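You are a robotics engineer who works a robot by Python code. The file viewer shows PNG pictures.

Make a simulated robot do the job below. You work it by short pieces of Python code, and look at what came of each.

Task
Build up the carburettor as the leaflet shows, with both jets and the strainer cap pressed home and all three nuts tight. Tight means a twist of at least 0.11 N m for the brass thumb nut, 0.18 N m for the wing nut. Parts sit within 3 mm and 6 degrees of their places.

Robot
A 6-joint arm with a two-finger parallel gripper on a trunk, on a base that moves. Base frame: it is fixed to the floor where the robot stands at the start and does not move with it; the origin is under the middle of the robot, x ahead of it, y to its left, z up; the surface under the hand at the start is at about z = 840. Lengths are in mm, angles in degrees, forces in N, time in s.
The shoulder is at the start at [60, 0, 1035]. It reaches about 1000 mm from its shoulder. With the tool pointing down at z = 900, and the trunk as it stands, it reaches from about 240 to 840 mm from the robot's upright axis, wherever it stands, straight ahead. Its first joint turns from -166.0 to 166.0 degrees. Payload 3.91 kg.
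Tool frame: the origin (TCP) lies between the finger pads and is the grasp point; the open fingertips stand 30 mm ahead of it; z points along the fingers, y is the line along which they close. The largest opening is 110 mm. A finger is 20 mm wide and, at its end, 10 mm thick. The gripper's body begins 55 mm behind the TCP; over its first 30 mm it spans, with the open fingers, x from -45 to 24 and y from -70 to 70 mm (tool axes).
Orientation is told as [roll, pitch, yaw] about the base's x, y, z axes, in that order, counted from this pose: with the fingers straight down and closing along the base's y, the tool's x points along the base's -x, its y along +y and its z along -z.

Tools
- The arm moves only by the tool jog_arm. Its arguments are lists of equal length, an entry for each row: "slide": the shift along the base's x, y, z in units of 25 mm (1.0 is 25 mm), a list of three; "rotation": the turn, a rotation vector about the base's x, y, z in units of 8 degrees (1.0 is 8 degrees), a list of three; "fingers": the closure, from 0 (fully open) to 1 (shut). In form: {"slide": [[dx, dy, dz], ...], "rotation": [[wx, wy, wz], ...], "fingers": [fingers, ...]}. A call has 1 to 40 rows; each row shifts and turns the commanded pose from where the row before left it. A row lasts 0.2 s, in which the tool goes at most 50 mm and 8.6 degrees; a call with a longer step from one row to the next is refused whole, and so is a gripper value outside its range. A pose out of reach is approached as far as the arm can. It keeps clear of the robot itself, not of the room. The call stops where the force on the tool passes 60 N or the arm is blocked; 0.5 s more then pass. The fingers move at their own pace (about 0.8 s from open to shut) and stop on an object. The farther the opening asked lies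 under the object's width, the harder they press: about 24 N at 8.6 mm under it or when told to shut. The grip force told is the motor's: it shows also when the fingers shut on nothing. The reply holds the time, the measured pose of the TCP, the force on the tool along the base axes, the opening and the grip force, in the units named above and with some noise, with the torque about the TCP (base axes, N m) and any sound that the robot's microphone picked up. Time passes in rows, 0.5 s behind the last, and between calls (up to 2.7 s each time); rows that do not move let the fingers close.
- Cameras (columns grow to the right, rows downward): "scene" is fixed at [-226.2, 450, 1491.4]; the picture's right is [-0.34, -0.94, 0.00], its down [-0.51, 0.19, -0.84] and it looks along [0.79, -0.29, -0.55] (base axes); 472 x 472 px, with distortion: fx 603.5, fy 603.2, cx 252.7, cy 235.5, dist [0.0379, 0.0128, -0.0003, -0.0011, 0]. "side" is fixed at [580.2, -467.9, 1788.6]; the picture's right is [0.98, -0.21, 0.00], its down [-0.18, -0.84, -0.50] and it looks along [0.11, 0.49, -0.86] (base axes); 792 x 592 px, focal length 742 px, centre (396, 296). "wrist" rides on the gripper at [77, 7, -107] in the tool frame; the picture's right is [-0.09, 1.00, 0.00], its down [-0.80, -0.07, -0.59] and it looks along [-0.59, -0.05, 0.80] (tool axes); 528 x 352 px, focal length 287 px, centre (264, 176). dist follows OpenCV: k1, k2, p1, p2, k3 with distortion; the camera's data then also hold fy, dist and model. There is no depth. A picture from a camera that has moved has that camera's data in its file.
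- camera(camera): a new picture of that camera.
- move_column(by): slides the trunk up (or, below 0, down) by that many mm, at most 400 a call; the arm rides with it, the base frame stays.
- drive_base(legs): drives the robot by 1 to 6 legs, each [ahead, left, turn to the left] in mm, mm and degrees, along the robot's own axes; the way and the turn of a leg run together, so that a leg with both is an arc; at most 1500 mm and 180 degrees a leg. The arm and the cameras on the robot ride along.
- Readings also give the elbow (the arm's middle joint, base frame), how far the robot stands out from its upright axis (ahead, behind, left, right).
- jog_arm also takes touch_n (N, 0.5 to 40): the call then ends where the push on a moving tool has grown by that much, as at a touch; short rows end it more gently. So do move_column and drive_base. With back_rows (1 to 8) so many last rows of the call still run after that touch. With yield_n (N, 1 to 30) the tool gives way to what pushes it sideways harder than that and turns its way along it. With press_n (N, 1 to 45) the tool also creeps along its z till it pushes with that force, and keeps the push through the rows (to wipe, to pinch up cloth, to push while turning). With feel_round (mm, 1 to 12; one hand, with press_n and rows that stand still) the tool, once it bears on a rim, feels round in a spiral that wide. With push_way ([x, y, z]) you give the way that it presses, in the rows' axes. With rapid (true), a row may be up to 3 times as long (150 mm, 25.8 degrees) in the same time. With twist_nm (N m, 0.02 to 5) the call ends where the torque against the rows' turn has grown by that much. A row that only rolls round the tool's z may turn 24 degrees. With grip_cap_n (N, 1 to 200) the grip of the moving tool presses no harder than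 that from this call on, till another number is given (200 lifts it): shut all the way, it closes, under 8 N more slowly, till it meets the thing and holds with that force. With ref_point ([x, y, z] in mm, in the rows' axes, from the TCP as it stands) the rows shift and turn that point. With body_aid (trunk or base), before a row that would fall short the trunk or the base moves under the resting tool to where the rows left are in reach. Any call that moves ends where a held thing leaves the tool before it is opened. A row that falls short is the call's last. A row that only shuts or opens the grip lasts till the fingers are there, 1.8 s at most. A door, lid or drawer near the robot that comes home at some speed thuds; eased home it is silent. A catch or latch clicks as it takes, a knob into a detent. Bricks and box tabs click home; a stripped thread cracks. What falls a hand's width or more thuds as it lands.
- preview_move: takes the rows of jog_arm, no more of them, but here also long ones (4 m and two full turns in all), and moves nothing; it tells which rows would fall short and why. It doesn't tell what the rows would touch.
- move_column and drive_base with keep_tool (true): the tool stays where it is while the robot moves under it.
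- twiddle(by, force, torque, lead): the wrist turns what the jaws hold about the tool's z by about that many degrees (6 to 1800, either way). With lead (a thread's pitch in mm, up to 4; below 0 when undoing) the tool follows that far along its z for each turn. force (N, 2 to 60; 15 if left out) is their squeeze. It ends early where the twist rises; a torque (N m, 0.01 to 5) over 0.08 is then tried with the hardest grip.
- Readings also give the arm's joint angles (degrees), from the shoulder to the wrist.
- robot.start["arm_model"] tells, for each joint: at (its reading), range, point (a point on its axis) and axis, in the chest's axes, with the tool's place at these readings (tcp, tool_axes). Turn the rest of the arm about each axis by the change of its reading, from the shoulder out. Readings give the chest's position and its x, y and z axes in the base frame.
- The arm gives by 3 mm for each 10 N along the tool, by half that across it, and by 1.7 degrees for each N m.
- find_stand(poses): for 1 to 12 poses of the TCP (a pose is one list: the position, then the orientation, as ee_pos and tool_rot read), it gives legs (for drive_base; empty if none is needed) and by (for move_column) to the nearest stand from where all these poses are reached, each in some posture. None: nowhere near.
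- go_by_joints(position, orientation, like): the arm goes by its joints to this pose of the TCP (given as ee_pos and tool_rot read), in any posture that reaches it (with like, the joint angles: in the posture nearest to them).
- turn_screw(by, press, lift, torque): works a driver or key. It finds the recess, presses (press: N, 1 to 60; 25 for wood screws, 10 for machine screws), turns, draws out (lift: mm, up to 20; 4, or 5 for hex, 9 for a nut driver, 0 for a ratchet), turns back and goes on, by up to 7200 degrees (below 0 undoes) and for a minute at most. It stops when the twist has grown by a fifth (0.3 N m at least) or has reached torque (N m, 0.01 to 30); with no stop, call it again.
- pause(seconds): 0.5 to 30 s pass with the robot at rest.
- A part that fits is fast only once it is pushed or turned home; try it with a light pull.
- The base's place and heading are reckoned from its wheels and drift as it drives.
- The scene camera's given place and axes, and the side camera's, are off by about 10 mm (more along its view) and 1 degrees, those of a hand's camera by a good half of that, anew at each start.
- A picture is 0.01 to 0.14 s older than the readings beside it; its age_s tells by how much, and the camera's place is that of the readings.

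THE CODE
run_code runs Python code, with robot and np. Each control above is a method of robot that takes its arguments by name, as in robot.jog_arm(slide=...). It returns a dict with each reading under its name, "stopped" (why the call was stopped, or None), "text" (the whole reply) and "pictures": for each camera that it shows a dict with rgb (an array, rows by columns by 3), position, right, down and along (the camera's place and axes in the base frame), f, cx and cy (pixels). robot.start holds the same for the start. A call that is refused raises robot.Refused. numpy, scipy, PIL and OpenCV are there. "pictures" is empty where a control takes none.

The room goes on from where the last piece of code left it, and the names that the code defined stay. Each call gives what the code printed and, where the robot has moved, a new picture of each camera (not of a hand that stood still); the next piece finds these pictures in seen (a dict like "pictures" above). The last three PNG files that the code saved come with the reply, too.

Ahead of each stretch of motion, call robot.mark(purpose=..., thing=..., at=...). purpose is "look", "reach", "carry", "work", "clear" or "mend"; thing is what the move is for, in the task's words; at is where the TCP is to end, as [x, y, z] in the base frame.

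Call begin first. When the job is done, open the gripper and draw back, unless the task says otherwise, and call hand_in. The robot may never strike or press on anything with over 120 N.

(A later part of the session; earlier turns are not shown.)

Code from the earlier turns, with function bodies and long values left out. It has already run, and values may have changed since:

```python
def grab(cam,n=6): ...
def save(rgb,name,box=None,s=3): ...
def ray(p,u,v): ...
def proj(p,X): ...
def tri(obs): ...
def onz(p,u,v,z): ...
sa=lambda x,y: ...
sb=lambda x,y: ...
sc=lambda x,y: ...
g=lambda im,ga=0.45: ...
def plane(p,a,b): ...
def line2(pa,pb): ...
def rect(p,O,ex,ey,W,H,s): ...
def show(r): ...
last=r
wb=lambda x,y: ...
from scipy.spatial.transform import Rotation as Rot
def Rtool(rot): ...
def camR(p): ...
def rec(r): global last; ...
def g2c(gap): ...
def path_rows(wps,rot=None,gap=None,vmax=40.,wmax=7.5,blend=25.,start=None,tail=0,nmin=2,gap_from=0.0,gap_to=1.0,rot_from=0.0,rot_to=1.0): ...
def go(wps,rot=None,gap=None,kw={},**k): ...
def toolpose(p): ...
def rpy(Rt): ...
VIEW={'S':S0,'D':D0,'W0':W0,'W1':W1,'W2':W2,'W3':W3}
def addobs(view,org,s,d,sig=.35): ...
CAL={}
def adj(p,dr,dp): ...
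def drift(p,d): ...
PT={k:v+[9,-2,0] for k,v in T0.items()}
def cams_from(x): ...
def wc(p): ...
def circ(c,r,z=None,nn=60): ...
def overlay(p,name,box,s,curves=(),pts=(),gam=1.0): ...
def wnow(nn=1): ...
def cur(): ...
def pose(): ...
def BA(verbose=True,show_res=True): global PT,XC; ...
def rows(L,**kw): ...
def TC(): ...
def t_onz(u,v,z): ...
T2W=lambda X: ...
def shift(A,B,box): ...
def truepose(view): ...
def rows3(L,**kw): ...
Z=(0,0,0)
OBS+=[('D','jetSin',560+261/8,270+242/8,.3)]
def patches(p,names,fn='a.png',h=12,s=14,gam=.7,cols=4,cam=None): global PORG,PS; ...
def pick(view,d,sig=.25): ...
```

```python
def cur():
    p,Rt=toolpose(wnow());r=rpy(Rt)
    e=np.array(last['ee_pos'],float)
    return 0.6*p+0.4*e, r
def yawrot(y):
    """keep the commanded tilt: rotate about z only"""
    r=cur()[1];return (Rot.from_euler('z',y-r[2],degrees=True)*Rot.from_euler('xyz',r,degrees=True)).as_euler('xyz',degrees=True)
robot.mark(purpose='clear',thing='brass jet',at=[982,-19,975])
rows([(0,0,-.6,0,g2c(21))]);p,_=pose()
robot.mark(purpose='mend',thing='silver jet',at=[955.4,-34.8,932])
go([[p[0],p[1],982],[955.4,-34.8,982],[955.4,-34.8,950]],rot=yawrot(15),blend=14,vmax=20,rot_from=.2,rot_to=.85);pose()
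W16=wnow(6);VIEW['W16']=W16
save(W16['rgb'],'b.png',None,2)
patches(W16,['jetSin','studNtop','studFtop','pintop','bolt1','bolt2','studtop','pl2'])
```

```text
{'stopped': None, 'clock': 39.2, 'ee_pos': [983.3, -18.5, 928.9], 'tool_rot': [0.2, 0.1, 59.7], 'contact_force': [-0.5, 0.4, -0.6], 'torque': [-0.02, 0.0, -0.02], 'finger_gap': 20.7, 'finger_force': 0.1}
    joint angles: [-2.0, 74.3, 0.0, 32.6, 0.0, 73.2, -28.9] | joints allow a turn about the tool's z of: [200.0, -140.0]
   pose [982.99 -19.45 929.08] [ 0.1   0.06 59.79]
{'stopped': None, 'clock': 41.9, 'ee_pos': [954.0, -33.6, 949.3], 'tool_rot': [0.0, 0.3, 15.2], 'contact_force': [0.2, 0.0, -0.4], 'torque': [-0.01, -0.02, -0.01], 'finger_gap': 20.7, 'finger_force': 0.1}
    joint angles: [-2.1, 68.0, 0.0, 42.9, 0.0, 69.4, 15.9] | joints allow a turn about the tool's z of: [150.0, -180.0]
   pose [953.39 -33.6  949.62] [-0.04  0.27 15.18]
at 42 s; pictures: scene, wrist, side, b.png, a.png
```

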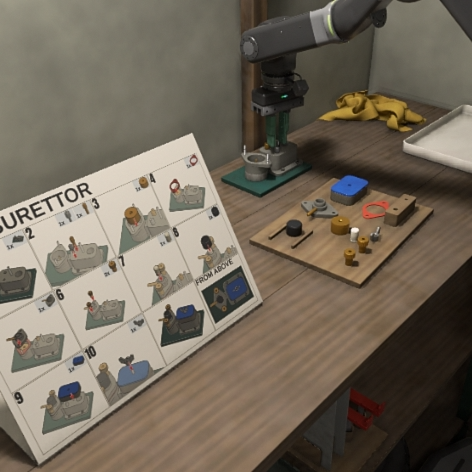

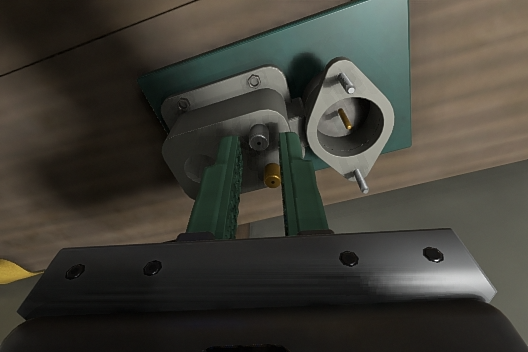

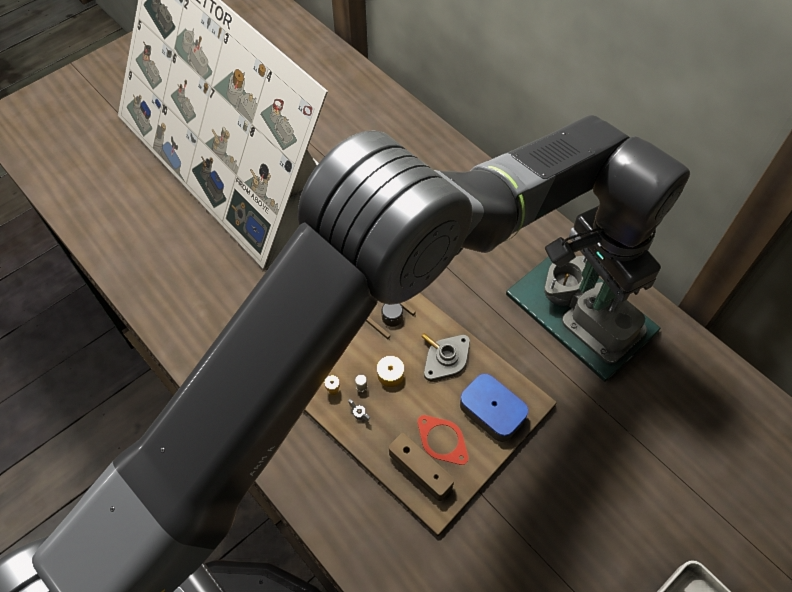

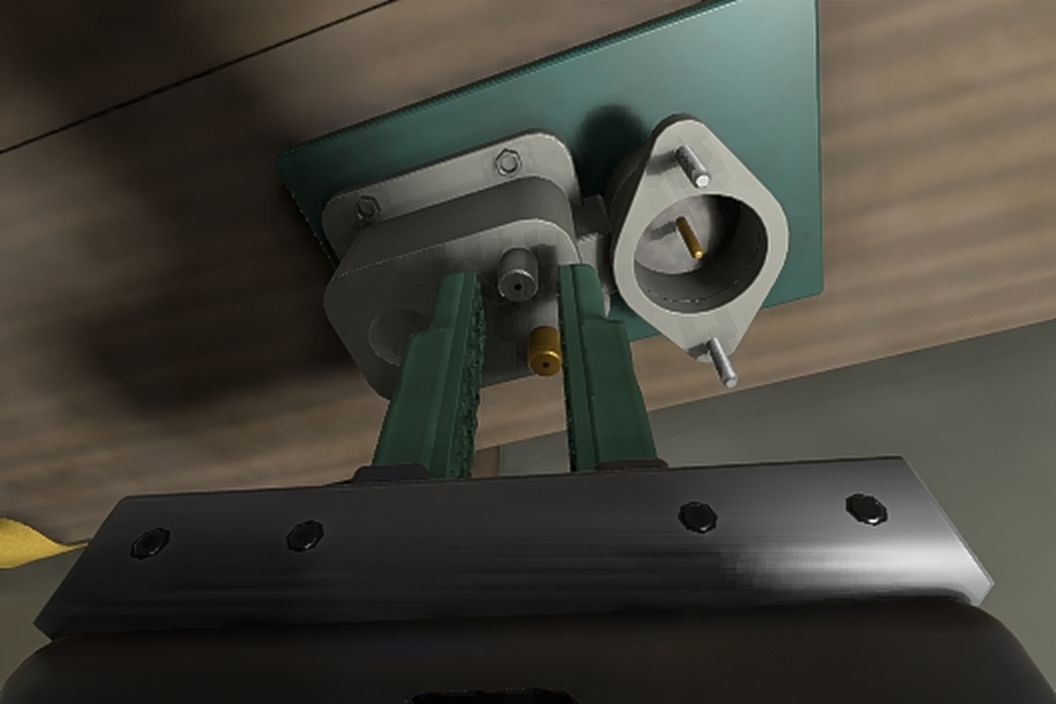

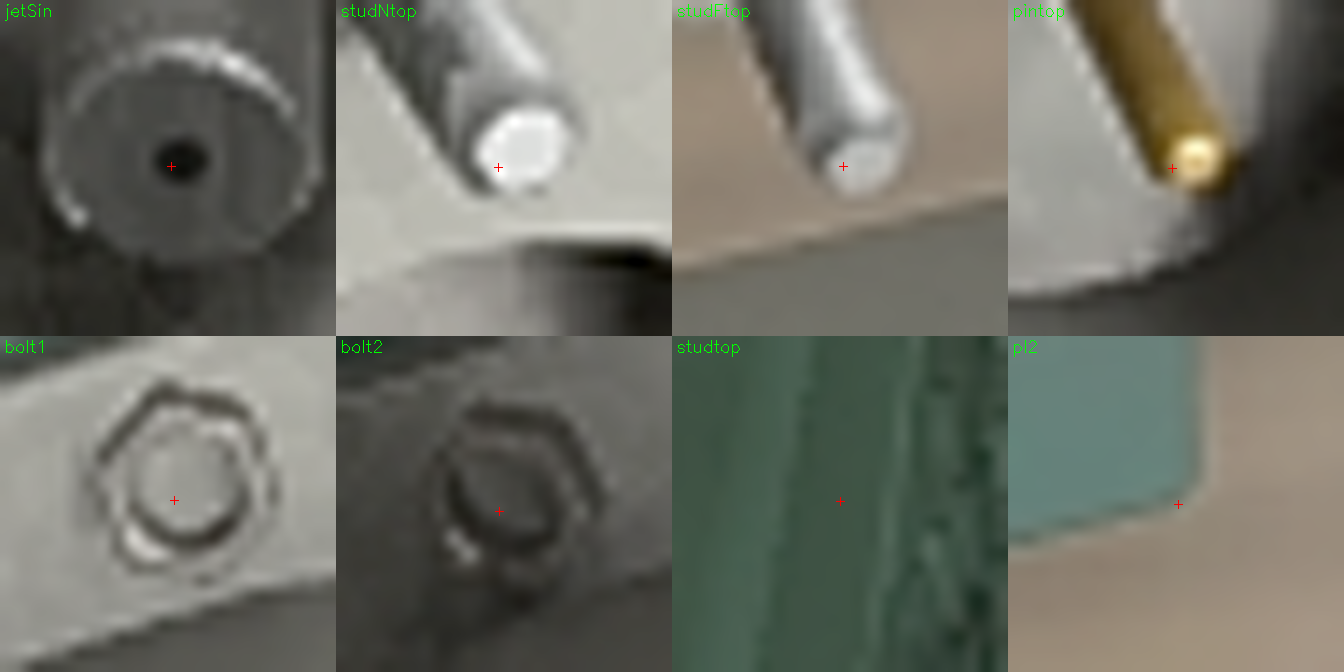

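```python
pick('W16',{'jetSin':(180,161),'studNtop':(520,150),'studFtop':(861,163),'pintop':(1196,160),'bolt1':(187,487),'bolt2':(514,490),'pl2':(1203,496)})
BA(['jetSin','holeSm','studNtop','studFtop','pintop'])
p,Rt=truepose('W16');print(p.round(2),rpy(Rt).round(2))
tgt=np.array([PT['holeSm'][0],PT['holeSm'][1],932.0]);d=tgt-p;print(d.round(2))
rows3([((d[0],d[1],-6),(0.03,-.15,0),None),((0,0,-8),Z,None),((0,0,d[2]+14),Z,None),(Z,Z,None),(Z,Z,1.0),(Z,Z,None),(Z,Z,None)]);pose()
W17=wnow(4)
save(g(W17['rgb'],.6),'b.png',(225,100,295,175),14)
```

```text
mount [-0.2   0.48 -0.48  0.73 -2.06 -8.73] [0.09 0.08 0.08 0.25 0.58 0.74] drift [ 6.19 -5.07 -0.37 -0.55  0.08  0.06] fing [-0.82  0.89 -2.35 -0.02] cost 76.7 n 304
  res D pl1 [ 0.  -1.3]
  res W1 pl1 [-1.5  0.1]
jetSin [955.3 -34.7 912.9] [0.6 0.4 0.8]
holeSm [955.2 -34.8 899.2] [0.6 0.4 0.6]
studNtop [912.6   4.5 920.6] [0.5 0.4 0.7]
studFtop [972.7  37.3 920.4] [0.6 0.5 0.7]
pintop [942.5  20.9 896.2] [0.6 0.4 0.8]
[953.71 -33.95 949.45] [-0.14  0.26 15.18]
[  1.52  -0.86 -17.45]
{'stopped': None, 'clock': 43.9, 'ee_pos': [957.5, -33.2, 929.9], 'tool_rot': [0.4, 0.0, 15.2], 'contact_force': [1.3, 0.9, 0.5], 'torque': [-0.01, -0.02, -0.02], 'finger_gap': 10.6, 'finger_force': 24.3}
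    mean force: [0.04, 0.3, 0.05] | joint angles: [-1.9, 69.5, 0.0, 42.7, 0.4, 67.6, 15.5] | joints allow a turn about the tool's z of: [150.0, -180.0] | heard: snap
   pose [956.75 -33.5  929.99] [ 0.38  0.   15.2 ]
at 44 s; pictures: scene, wrist, side, b.png
```

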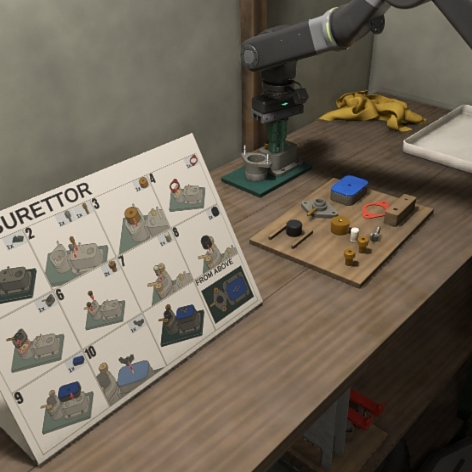

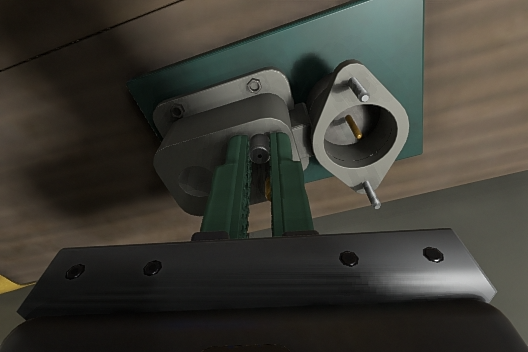

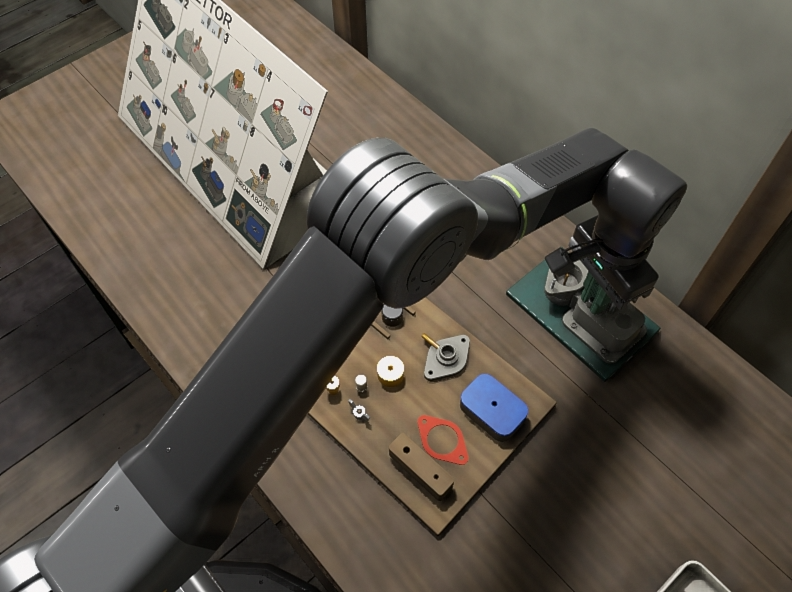

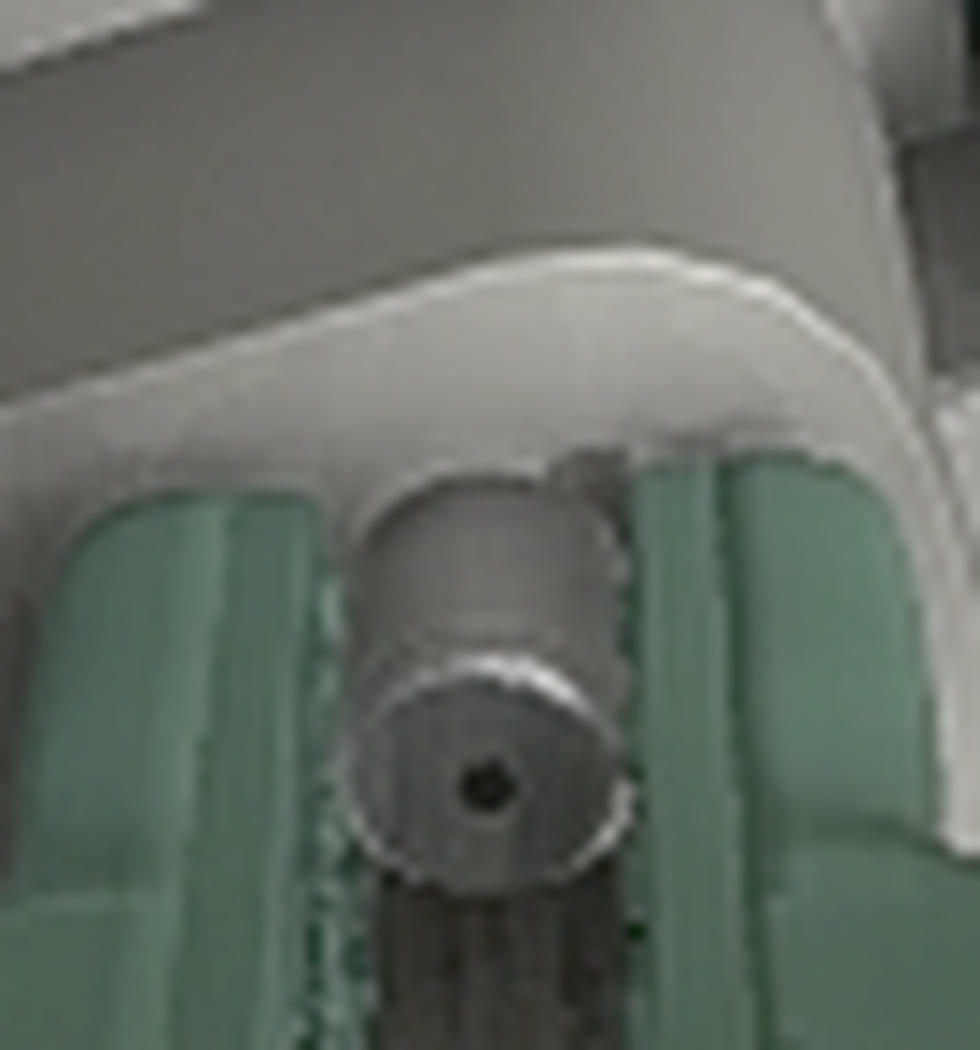

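```python
rows([(0,0,1.3,0,None),(0,0,0,0,None),(0,0,0,0,None),(0,0,0,0,None),(0,0,0,0,None)]);pose()
W18=wnow(4)
print(shift(W17,W18,(300,50,420,200)))
```

```text
{'stopped': None, 'clock': 45.0, 'ee_pos': [957.4, -33.3, 929.9], 'tool_rot': [0.4, -0.1, 15.2], 'contact_force': [3.9, 3.3, -5.2], 'torque': [0.08, -0.05, 0.0], 'finger_gap': 10.6, 'finger_force': 24.2}
    mean force: [3.22, 3.0, -4.25] | joint angles: [-1.9, 69.3, 0.0, 43.1, 0.4, 67.3, 15.4] | joints allow a turn about the tool's z of: [150.0, -180.0]
   pose [956.68 -33.56 930.  ] [ 0.44 -0.09 15.2 ]
(0.998, array([-0.03, -0.03], dtype=float32))
at 45 s; pictures: scene, wrist, side
```

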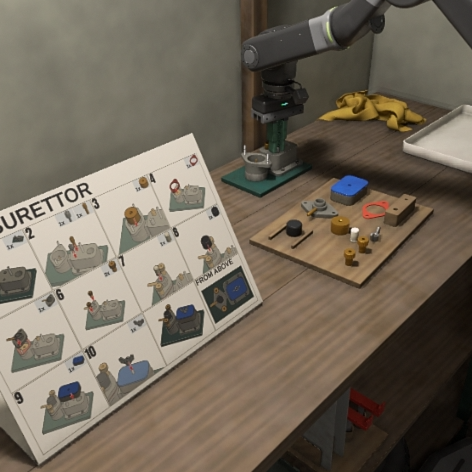

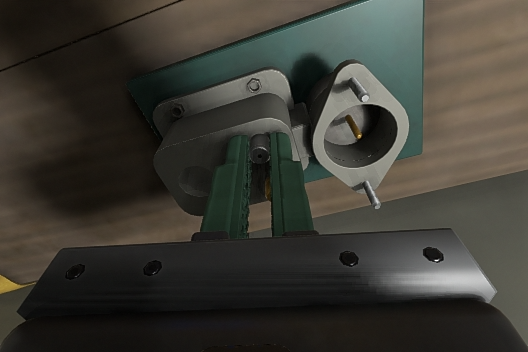

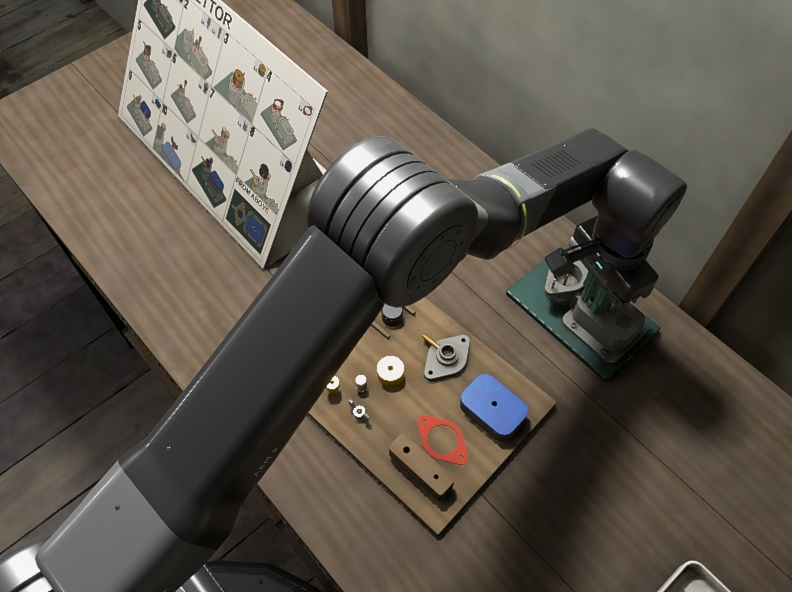

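```python
rows([(.6,.6,-4.5,0,None),(0,0,0,0,None),(0,0,0,0,None),(0,0,0,0,None)]);pose()
```

```text
{'stopped': None, 'clock': 45.9, 'ee_pos': [957.4, -33.2, 929.9], 'tool_rot': [0.4, -0.1, 15.2], 'contact_force': [0.6, 0.1, 5.2], 'torque': [0.02, 0.03, -0.01], 'finger_gap': 10.6, 'finger_force': 23.4}
    mean force: [1.24, 0.9, 4.46] | joint angles: [-1.9, 69.6, 0.0, 42.6, 0.4, 67.5, 15.5] | joints allow a turn about the tool's z of: [150.0, -180.0]
   pose [956.63 -33.5  930.01] [ 0.39 -0.1  15.22]
at 46 s; pictures: scene, wrist, side
```

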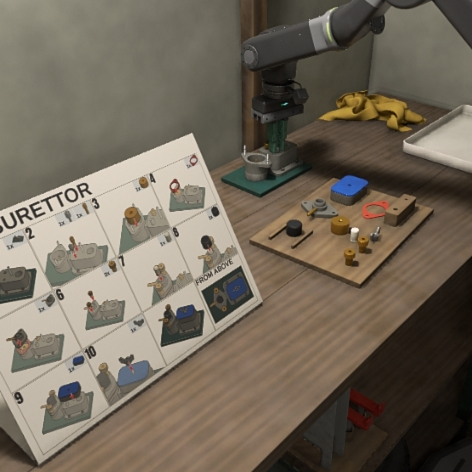

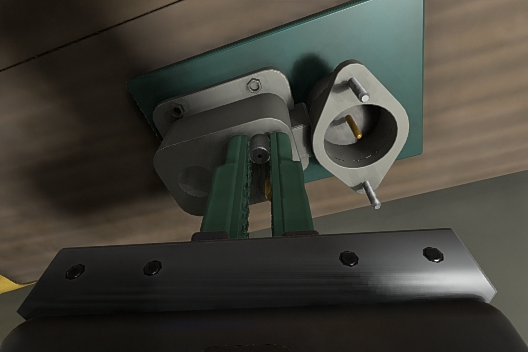

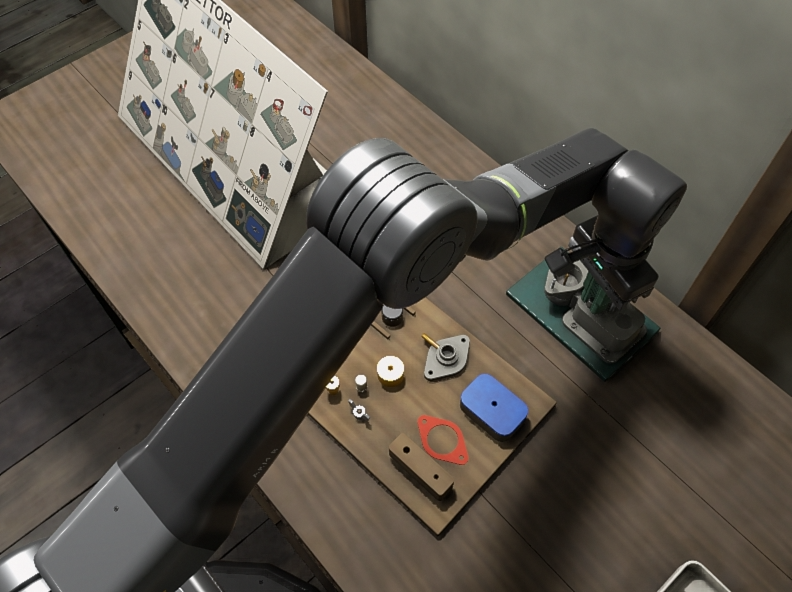

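```python
robot.mark(purpose='clear',thing='silver jet',at=[956,-34,975])
rows([(0,0,1.0,0,g2c(20)),(0,0,0,0,None)]);p,_=pose()
robot.mark(purpose='reach',thing='float',at=[668.8,-53,899.5])
go([[p[0],p[1],985],[669.5,-53,975],[669.5,-53,925]],rot=[0,0,28.6],gap=52,blend=35,vmax=42,rot_from=.15,rot_to=.9,gap_from=.15,gap_to=.7);pose()
W19=wnow(6);VIEW['W19']=W19
save(W19['rgb'],'b.png',None,3)
patches(W19,['float','strainer','nutB','lidh2','lidh1','lidtop','gask1','gask2','filter','wing','cap','blkhole'])
```

```text
{'stopped': None, 'clock': 46.8, 'ee_pos': [957.9, -35.1, 929.6], 'tool_rot': [0.3, 0.0, 15.2], 'contact_force': [-0.6, 0.1, -0.1], 'torque': [0.0, 0.01, -0.01], 'finger_gap': 19.4, 'finger_force': 0.0}
    joint angles: [-1.9, 69.6, 0.0, 42.8, 0.4, 67.4, 15.5] | joints allow a turn about the tool's z of: [150.0, -180.0]
   pose [956.76 -35.27 929.86] [ 0.34 -0.06 15.16]
{'stopped': None, 'clock': 49.6, 'ee_pos': [669.8, -51.3, 925.0], 'tool_rot': [-0.3, -0.2, 28.6], 'contact_force': [-0.6, 0.3, -0.5], 'torque': [0.0, 0.01, -0.01], 'finger_gap': 51.5, 'finger_force': 0.1}
    joint angles: [-19.1, 46.8, 0.0, 98.2, -0.7, 34.8, 20.1] | joints allow a turn about the tool's z of: [150.0, -190.0]
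   pose [669.24 -50.65 925.07] [-0.29 -0.2  28.56]
at 50 s; pictures: scene, wrist, side, b.png, a.png
```

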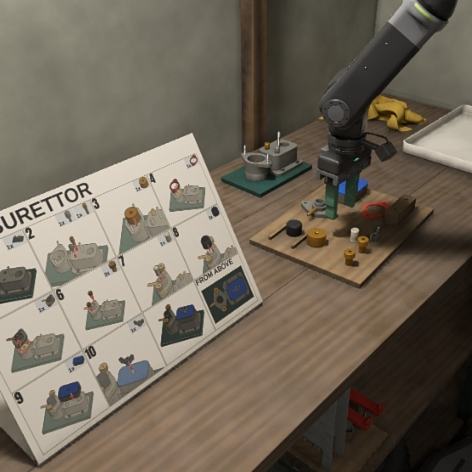

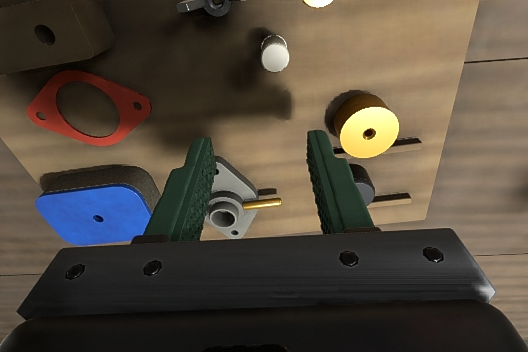

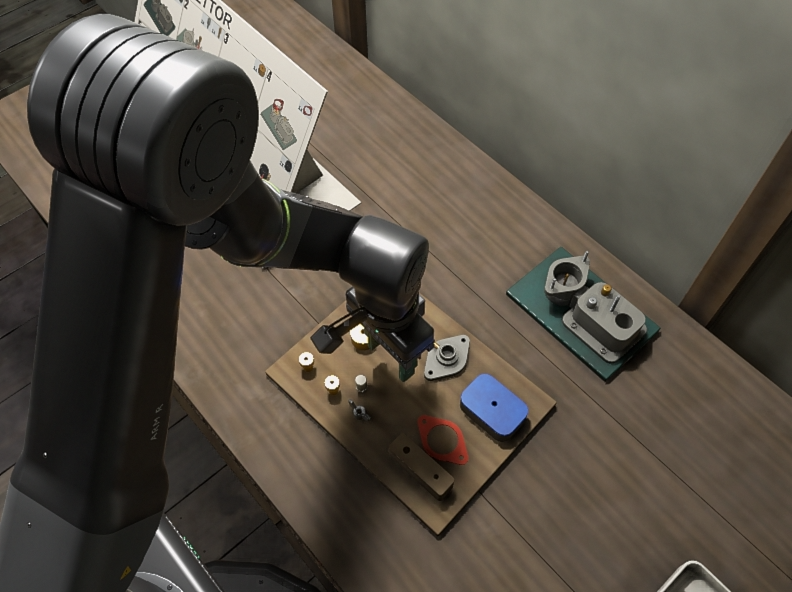

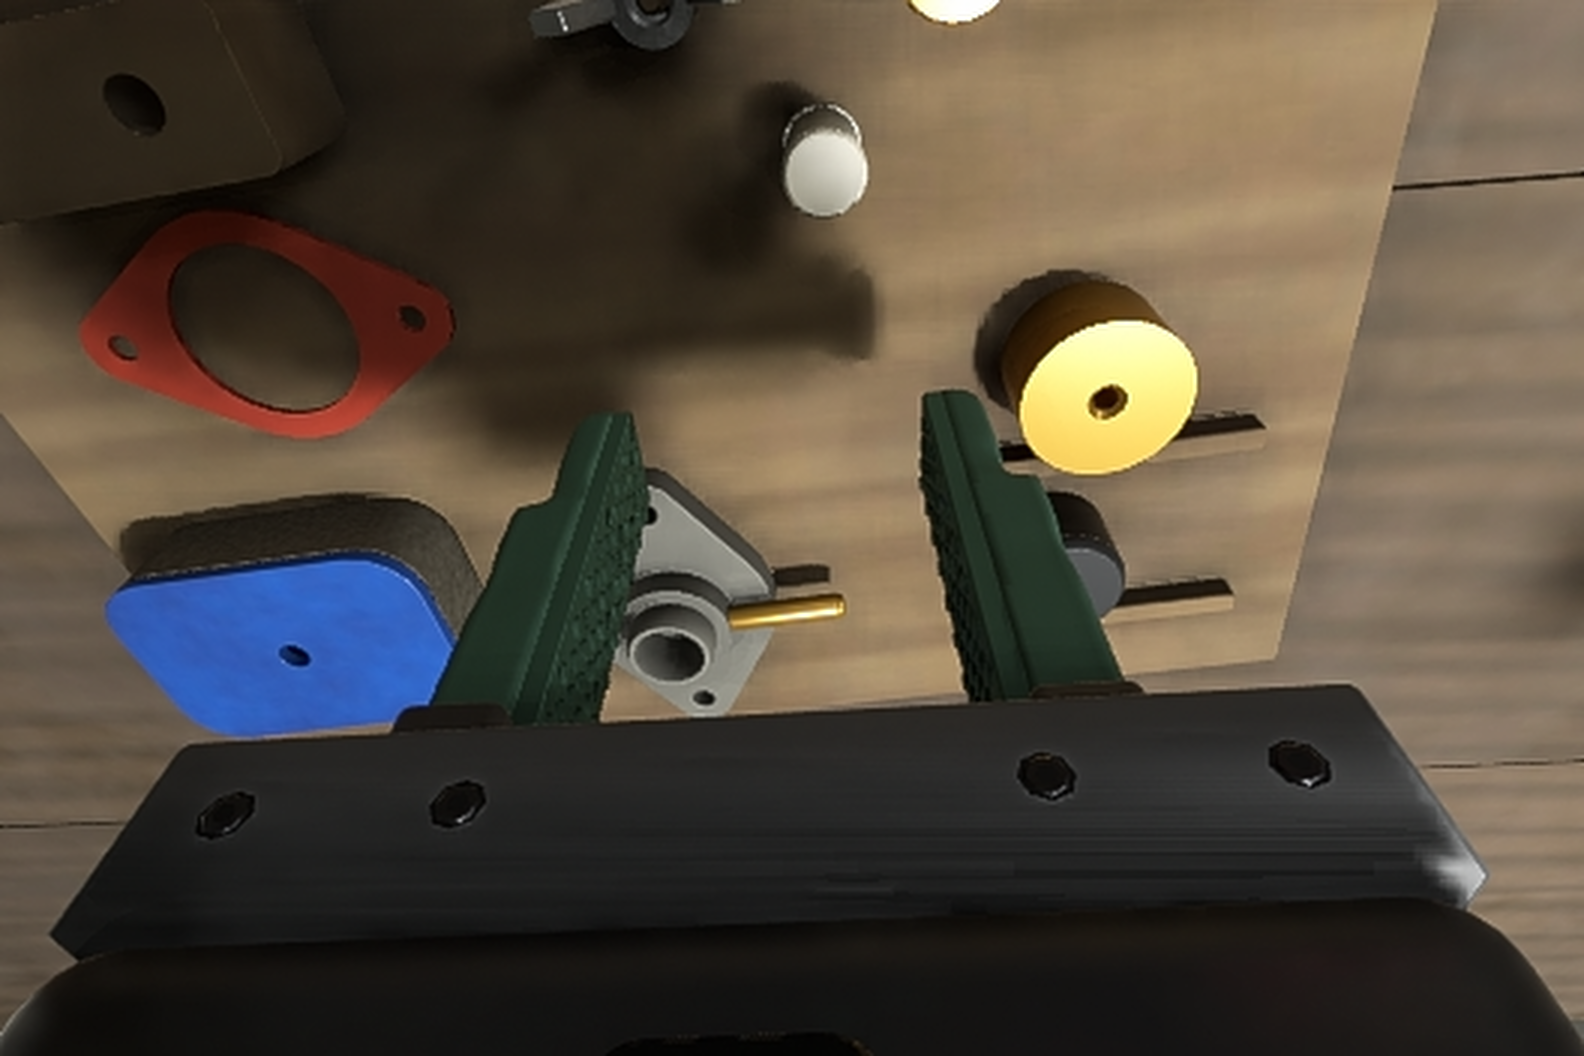

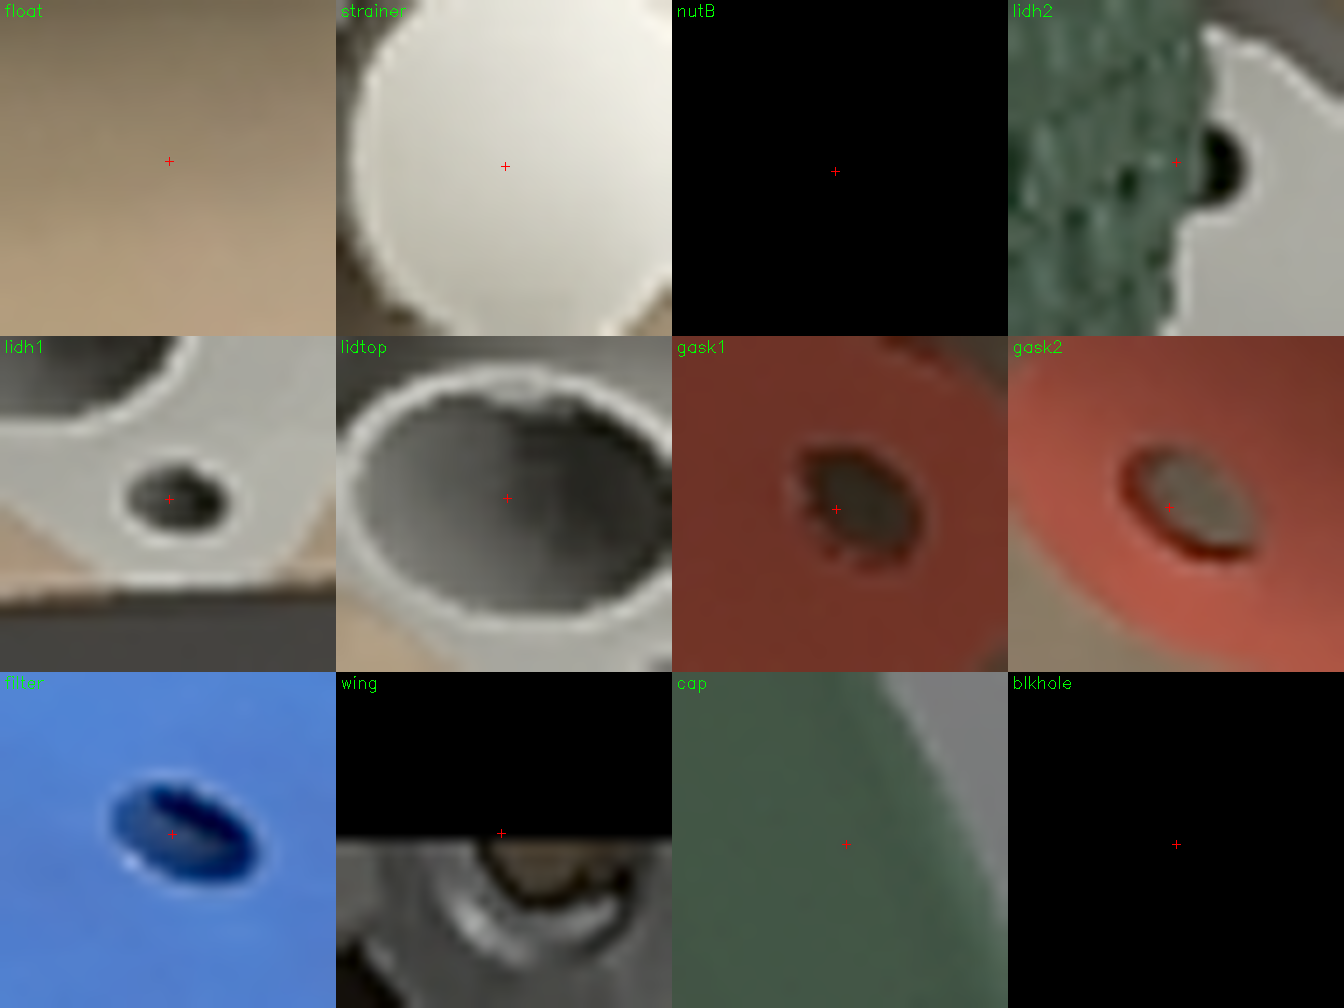

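```python
pick('W19',{'lidh1':(178,499),'lidtop':(523,499),'gask1':(859,508),'gask2':(1190,503),'filter':(184,834)})
OBS.append(('W19','strainer',826/3,173/3,.4));OBS.append(('W19','tray_c1',1276/3,657/3,.4))
BA(['lidh1','lidh2','lidtop','gask1','gask2','filter','strainer'])
p,Rt=truepose('W19');print(p.round(2),rpy(Rt).round(2))
Sn=grab('scene',6);Dn=grab('side',6)
fl=onz(CAL['W19'],1107/3,401/3,875.5);print(fl)
overlay(CAL['W19'],'a.png',(315,80,430,175),11,[circ(fl,18),circ(fl,18,851.7),circ(fl,4)],gam=.8)
def withcal(p,k):
    q=dict(CAL[k]);q['rgb']=p['rgb'];return q
overlay(withcal(Sn,'S'),'b.png',(270,200,380,275),10,[circ(fl,18),circ(fl,18,851.7)])
w=CAL['W16'];pc=PT['pintop']
overlay(w,'c.png',(295,50,405,200),8,[circ(pc,21,899.2),circ(pc,21,872),circ(pc,2,872),circ(pc,27.5,899.2),circ(PT['studNtop'],2.5,899.2),circ(PT['studFtop'],2.5,899.2)],gam=.7)
```

```text
mount [-0.16  0.48 -0.49  0.74 -1.95 -8.73] [0.09 0.08 0.08 0.25 0.57 0.72] drift [ 6.16 -4.97 -0.35 -0.58  0.16  0.06] fing [-0.82  0.89 -2.37 -0.04] cost 79.9 n 318
  res D pl1 [ 0.  -1.2]
  res W1 pl1 [-1.5  0.2]
lidh1 [778.5 -28.4 861.7] [0.6 0.5 0.7]
lidh2 [721.6 -65.7 861.7] [0.5 0.4 0.7]
lidtop [749.8 -47.3 878. ] [0.6 0.4 0.7]
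gask1 [ 696.8 -129.4  855. ] [0.5 0.4 0.6]
gask2 [ 731.3 -188.4  855. ] [0.5 0.4 0.6]
filter [ 788.9 -135.5  878.9] [0.6 0.4 0.6]
strainer [626.3 -61.9 877.9] [0.5 0.5 0.6]
[669.49 -50.9  924.77] [-0.33 -0.17 28.57]
[643.49850423  11.59181444 875.5       ]
at 50 s; pictures: a.png, b.png, c.png
```

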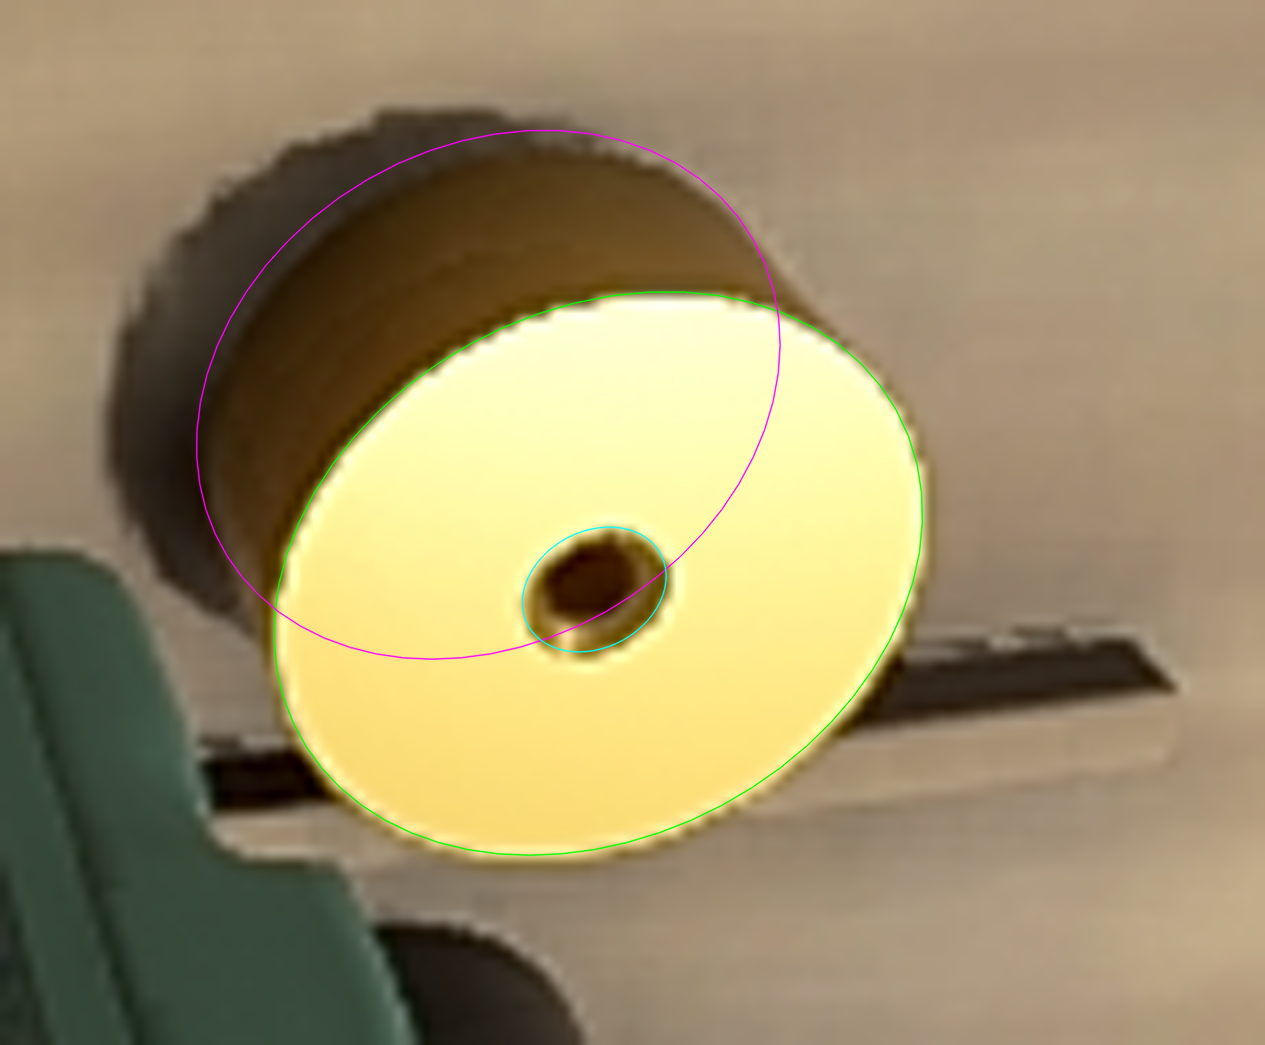

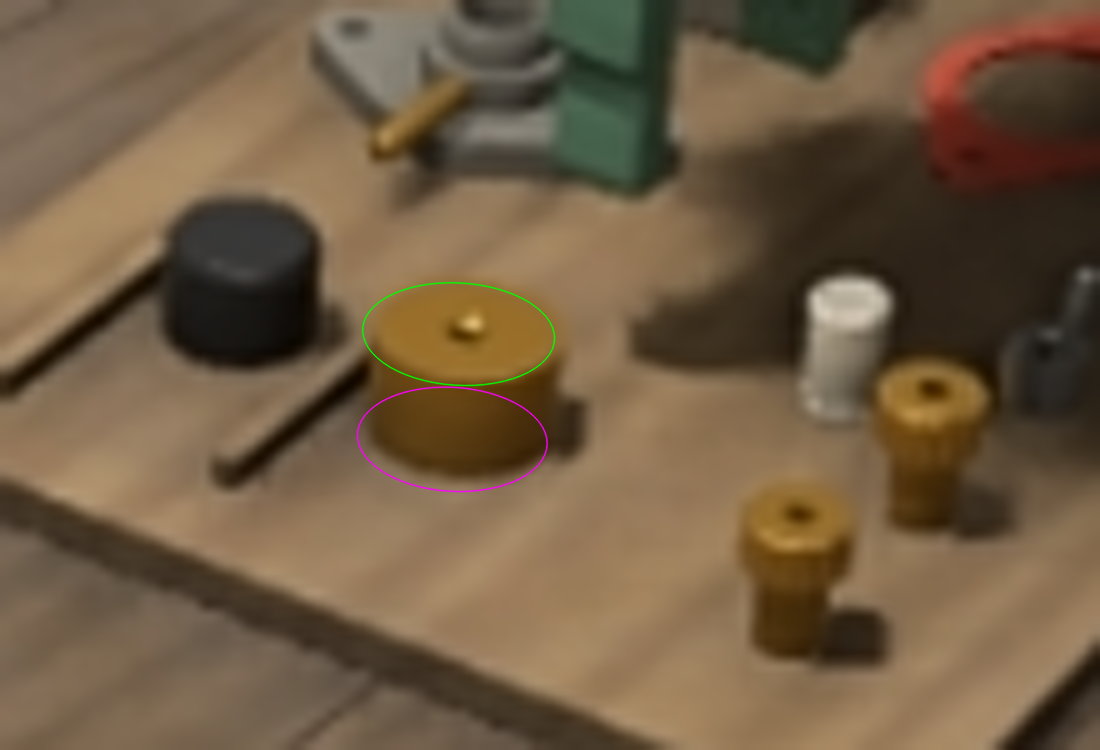

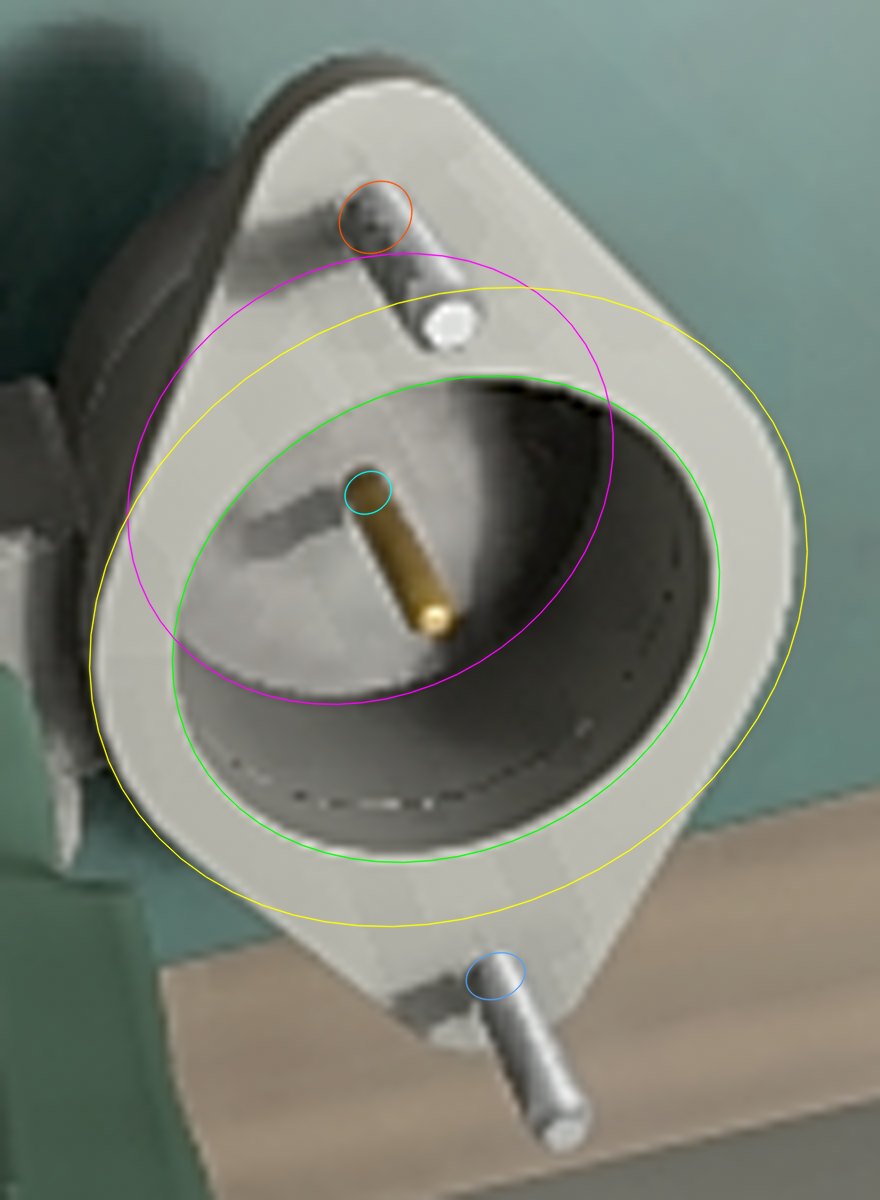

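```python
robot.mark(purpose='reach',thing='float',at=[643.5,11.6,899])
go([[643.5,11.6,922],[643.5,11.6,899]],rot=[-.1,-.05,28.6],gap=48,blend=14,vmax=25,start=p);pose()
W20=wnow(6);VIEW['W20']=W20
save(W20['rgb'],'b.png',None,3)
patches(W20,['strainer','nutB','nutA','lidh2','lidh1','lidtop','gask1','gask2','filter','wing','cap','tray_c1'],h=16,s=10)
```

```text
{'stopped': None, 'clock': 51.9, 'ee_pos': [643.0, 10.4, 899.7], 'tool_rot': [-0.3, 0.1, 28.5], 'contact_force': [-0.3, -0.6, -0.7], 'torque': [-0.04, 0.01, 0.02], 'finger_gap': 48.6, 'finger_force': 0.1}
    joint angles: [-26.4, 51.5, 0.0, 93.5, -0.2, 35.1, 26.9] | joints allow a turn about the tool's z of: [140.0, -200.0]
   pose [643.22  11.21 900.22] [-0.15  0.18 28.46]
at 52 s; pictures: scene, wrist, side, b.png, a.png
```

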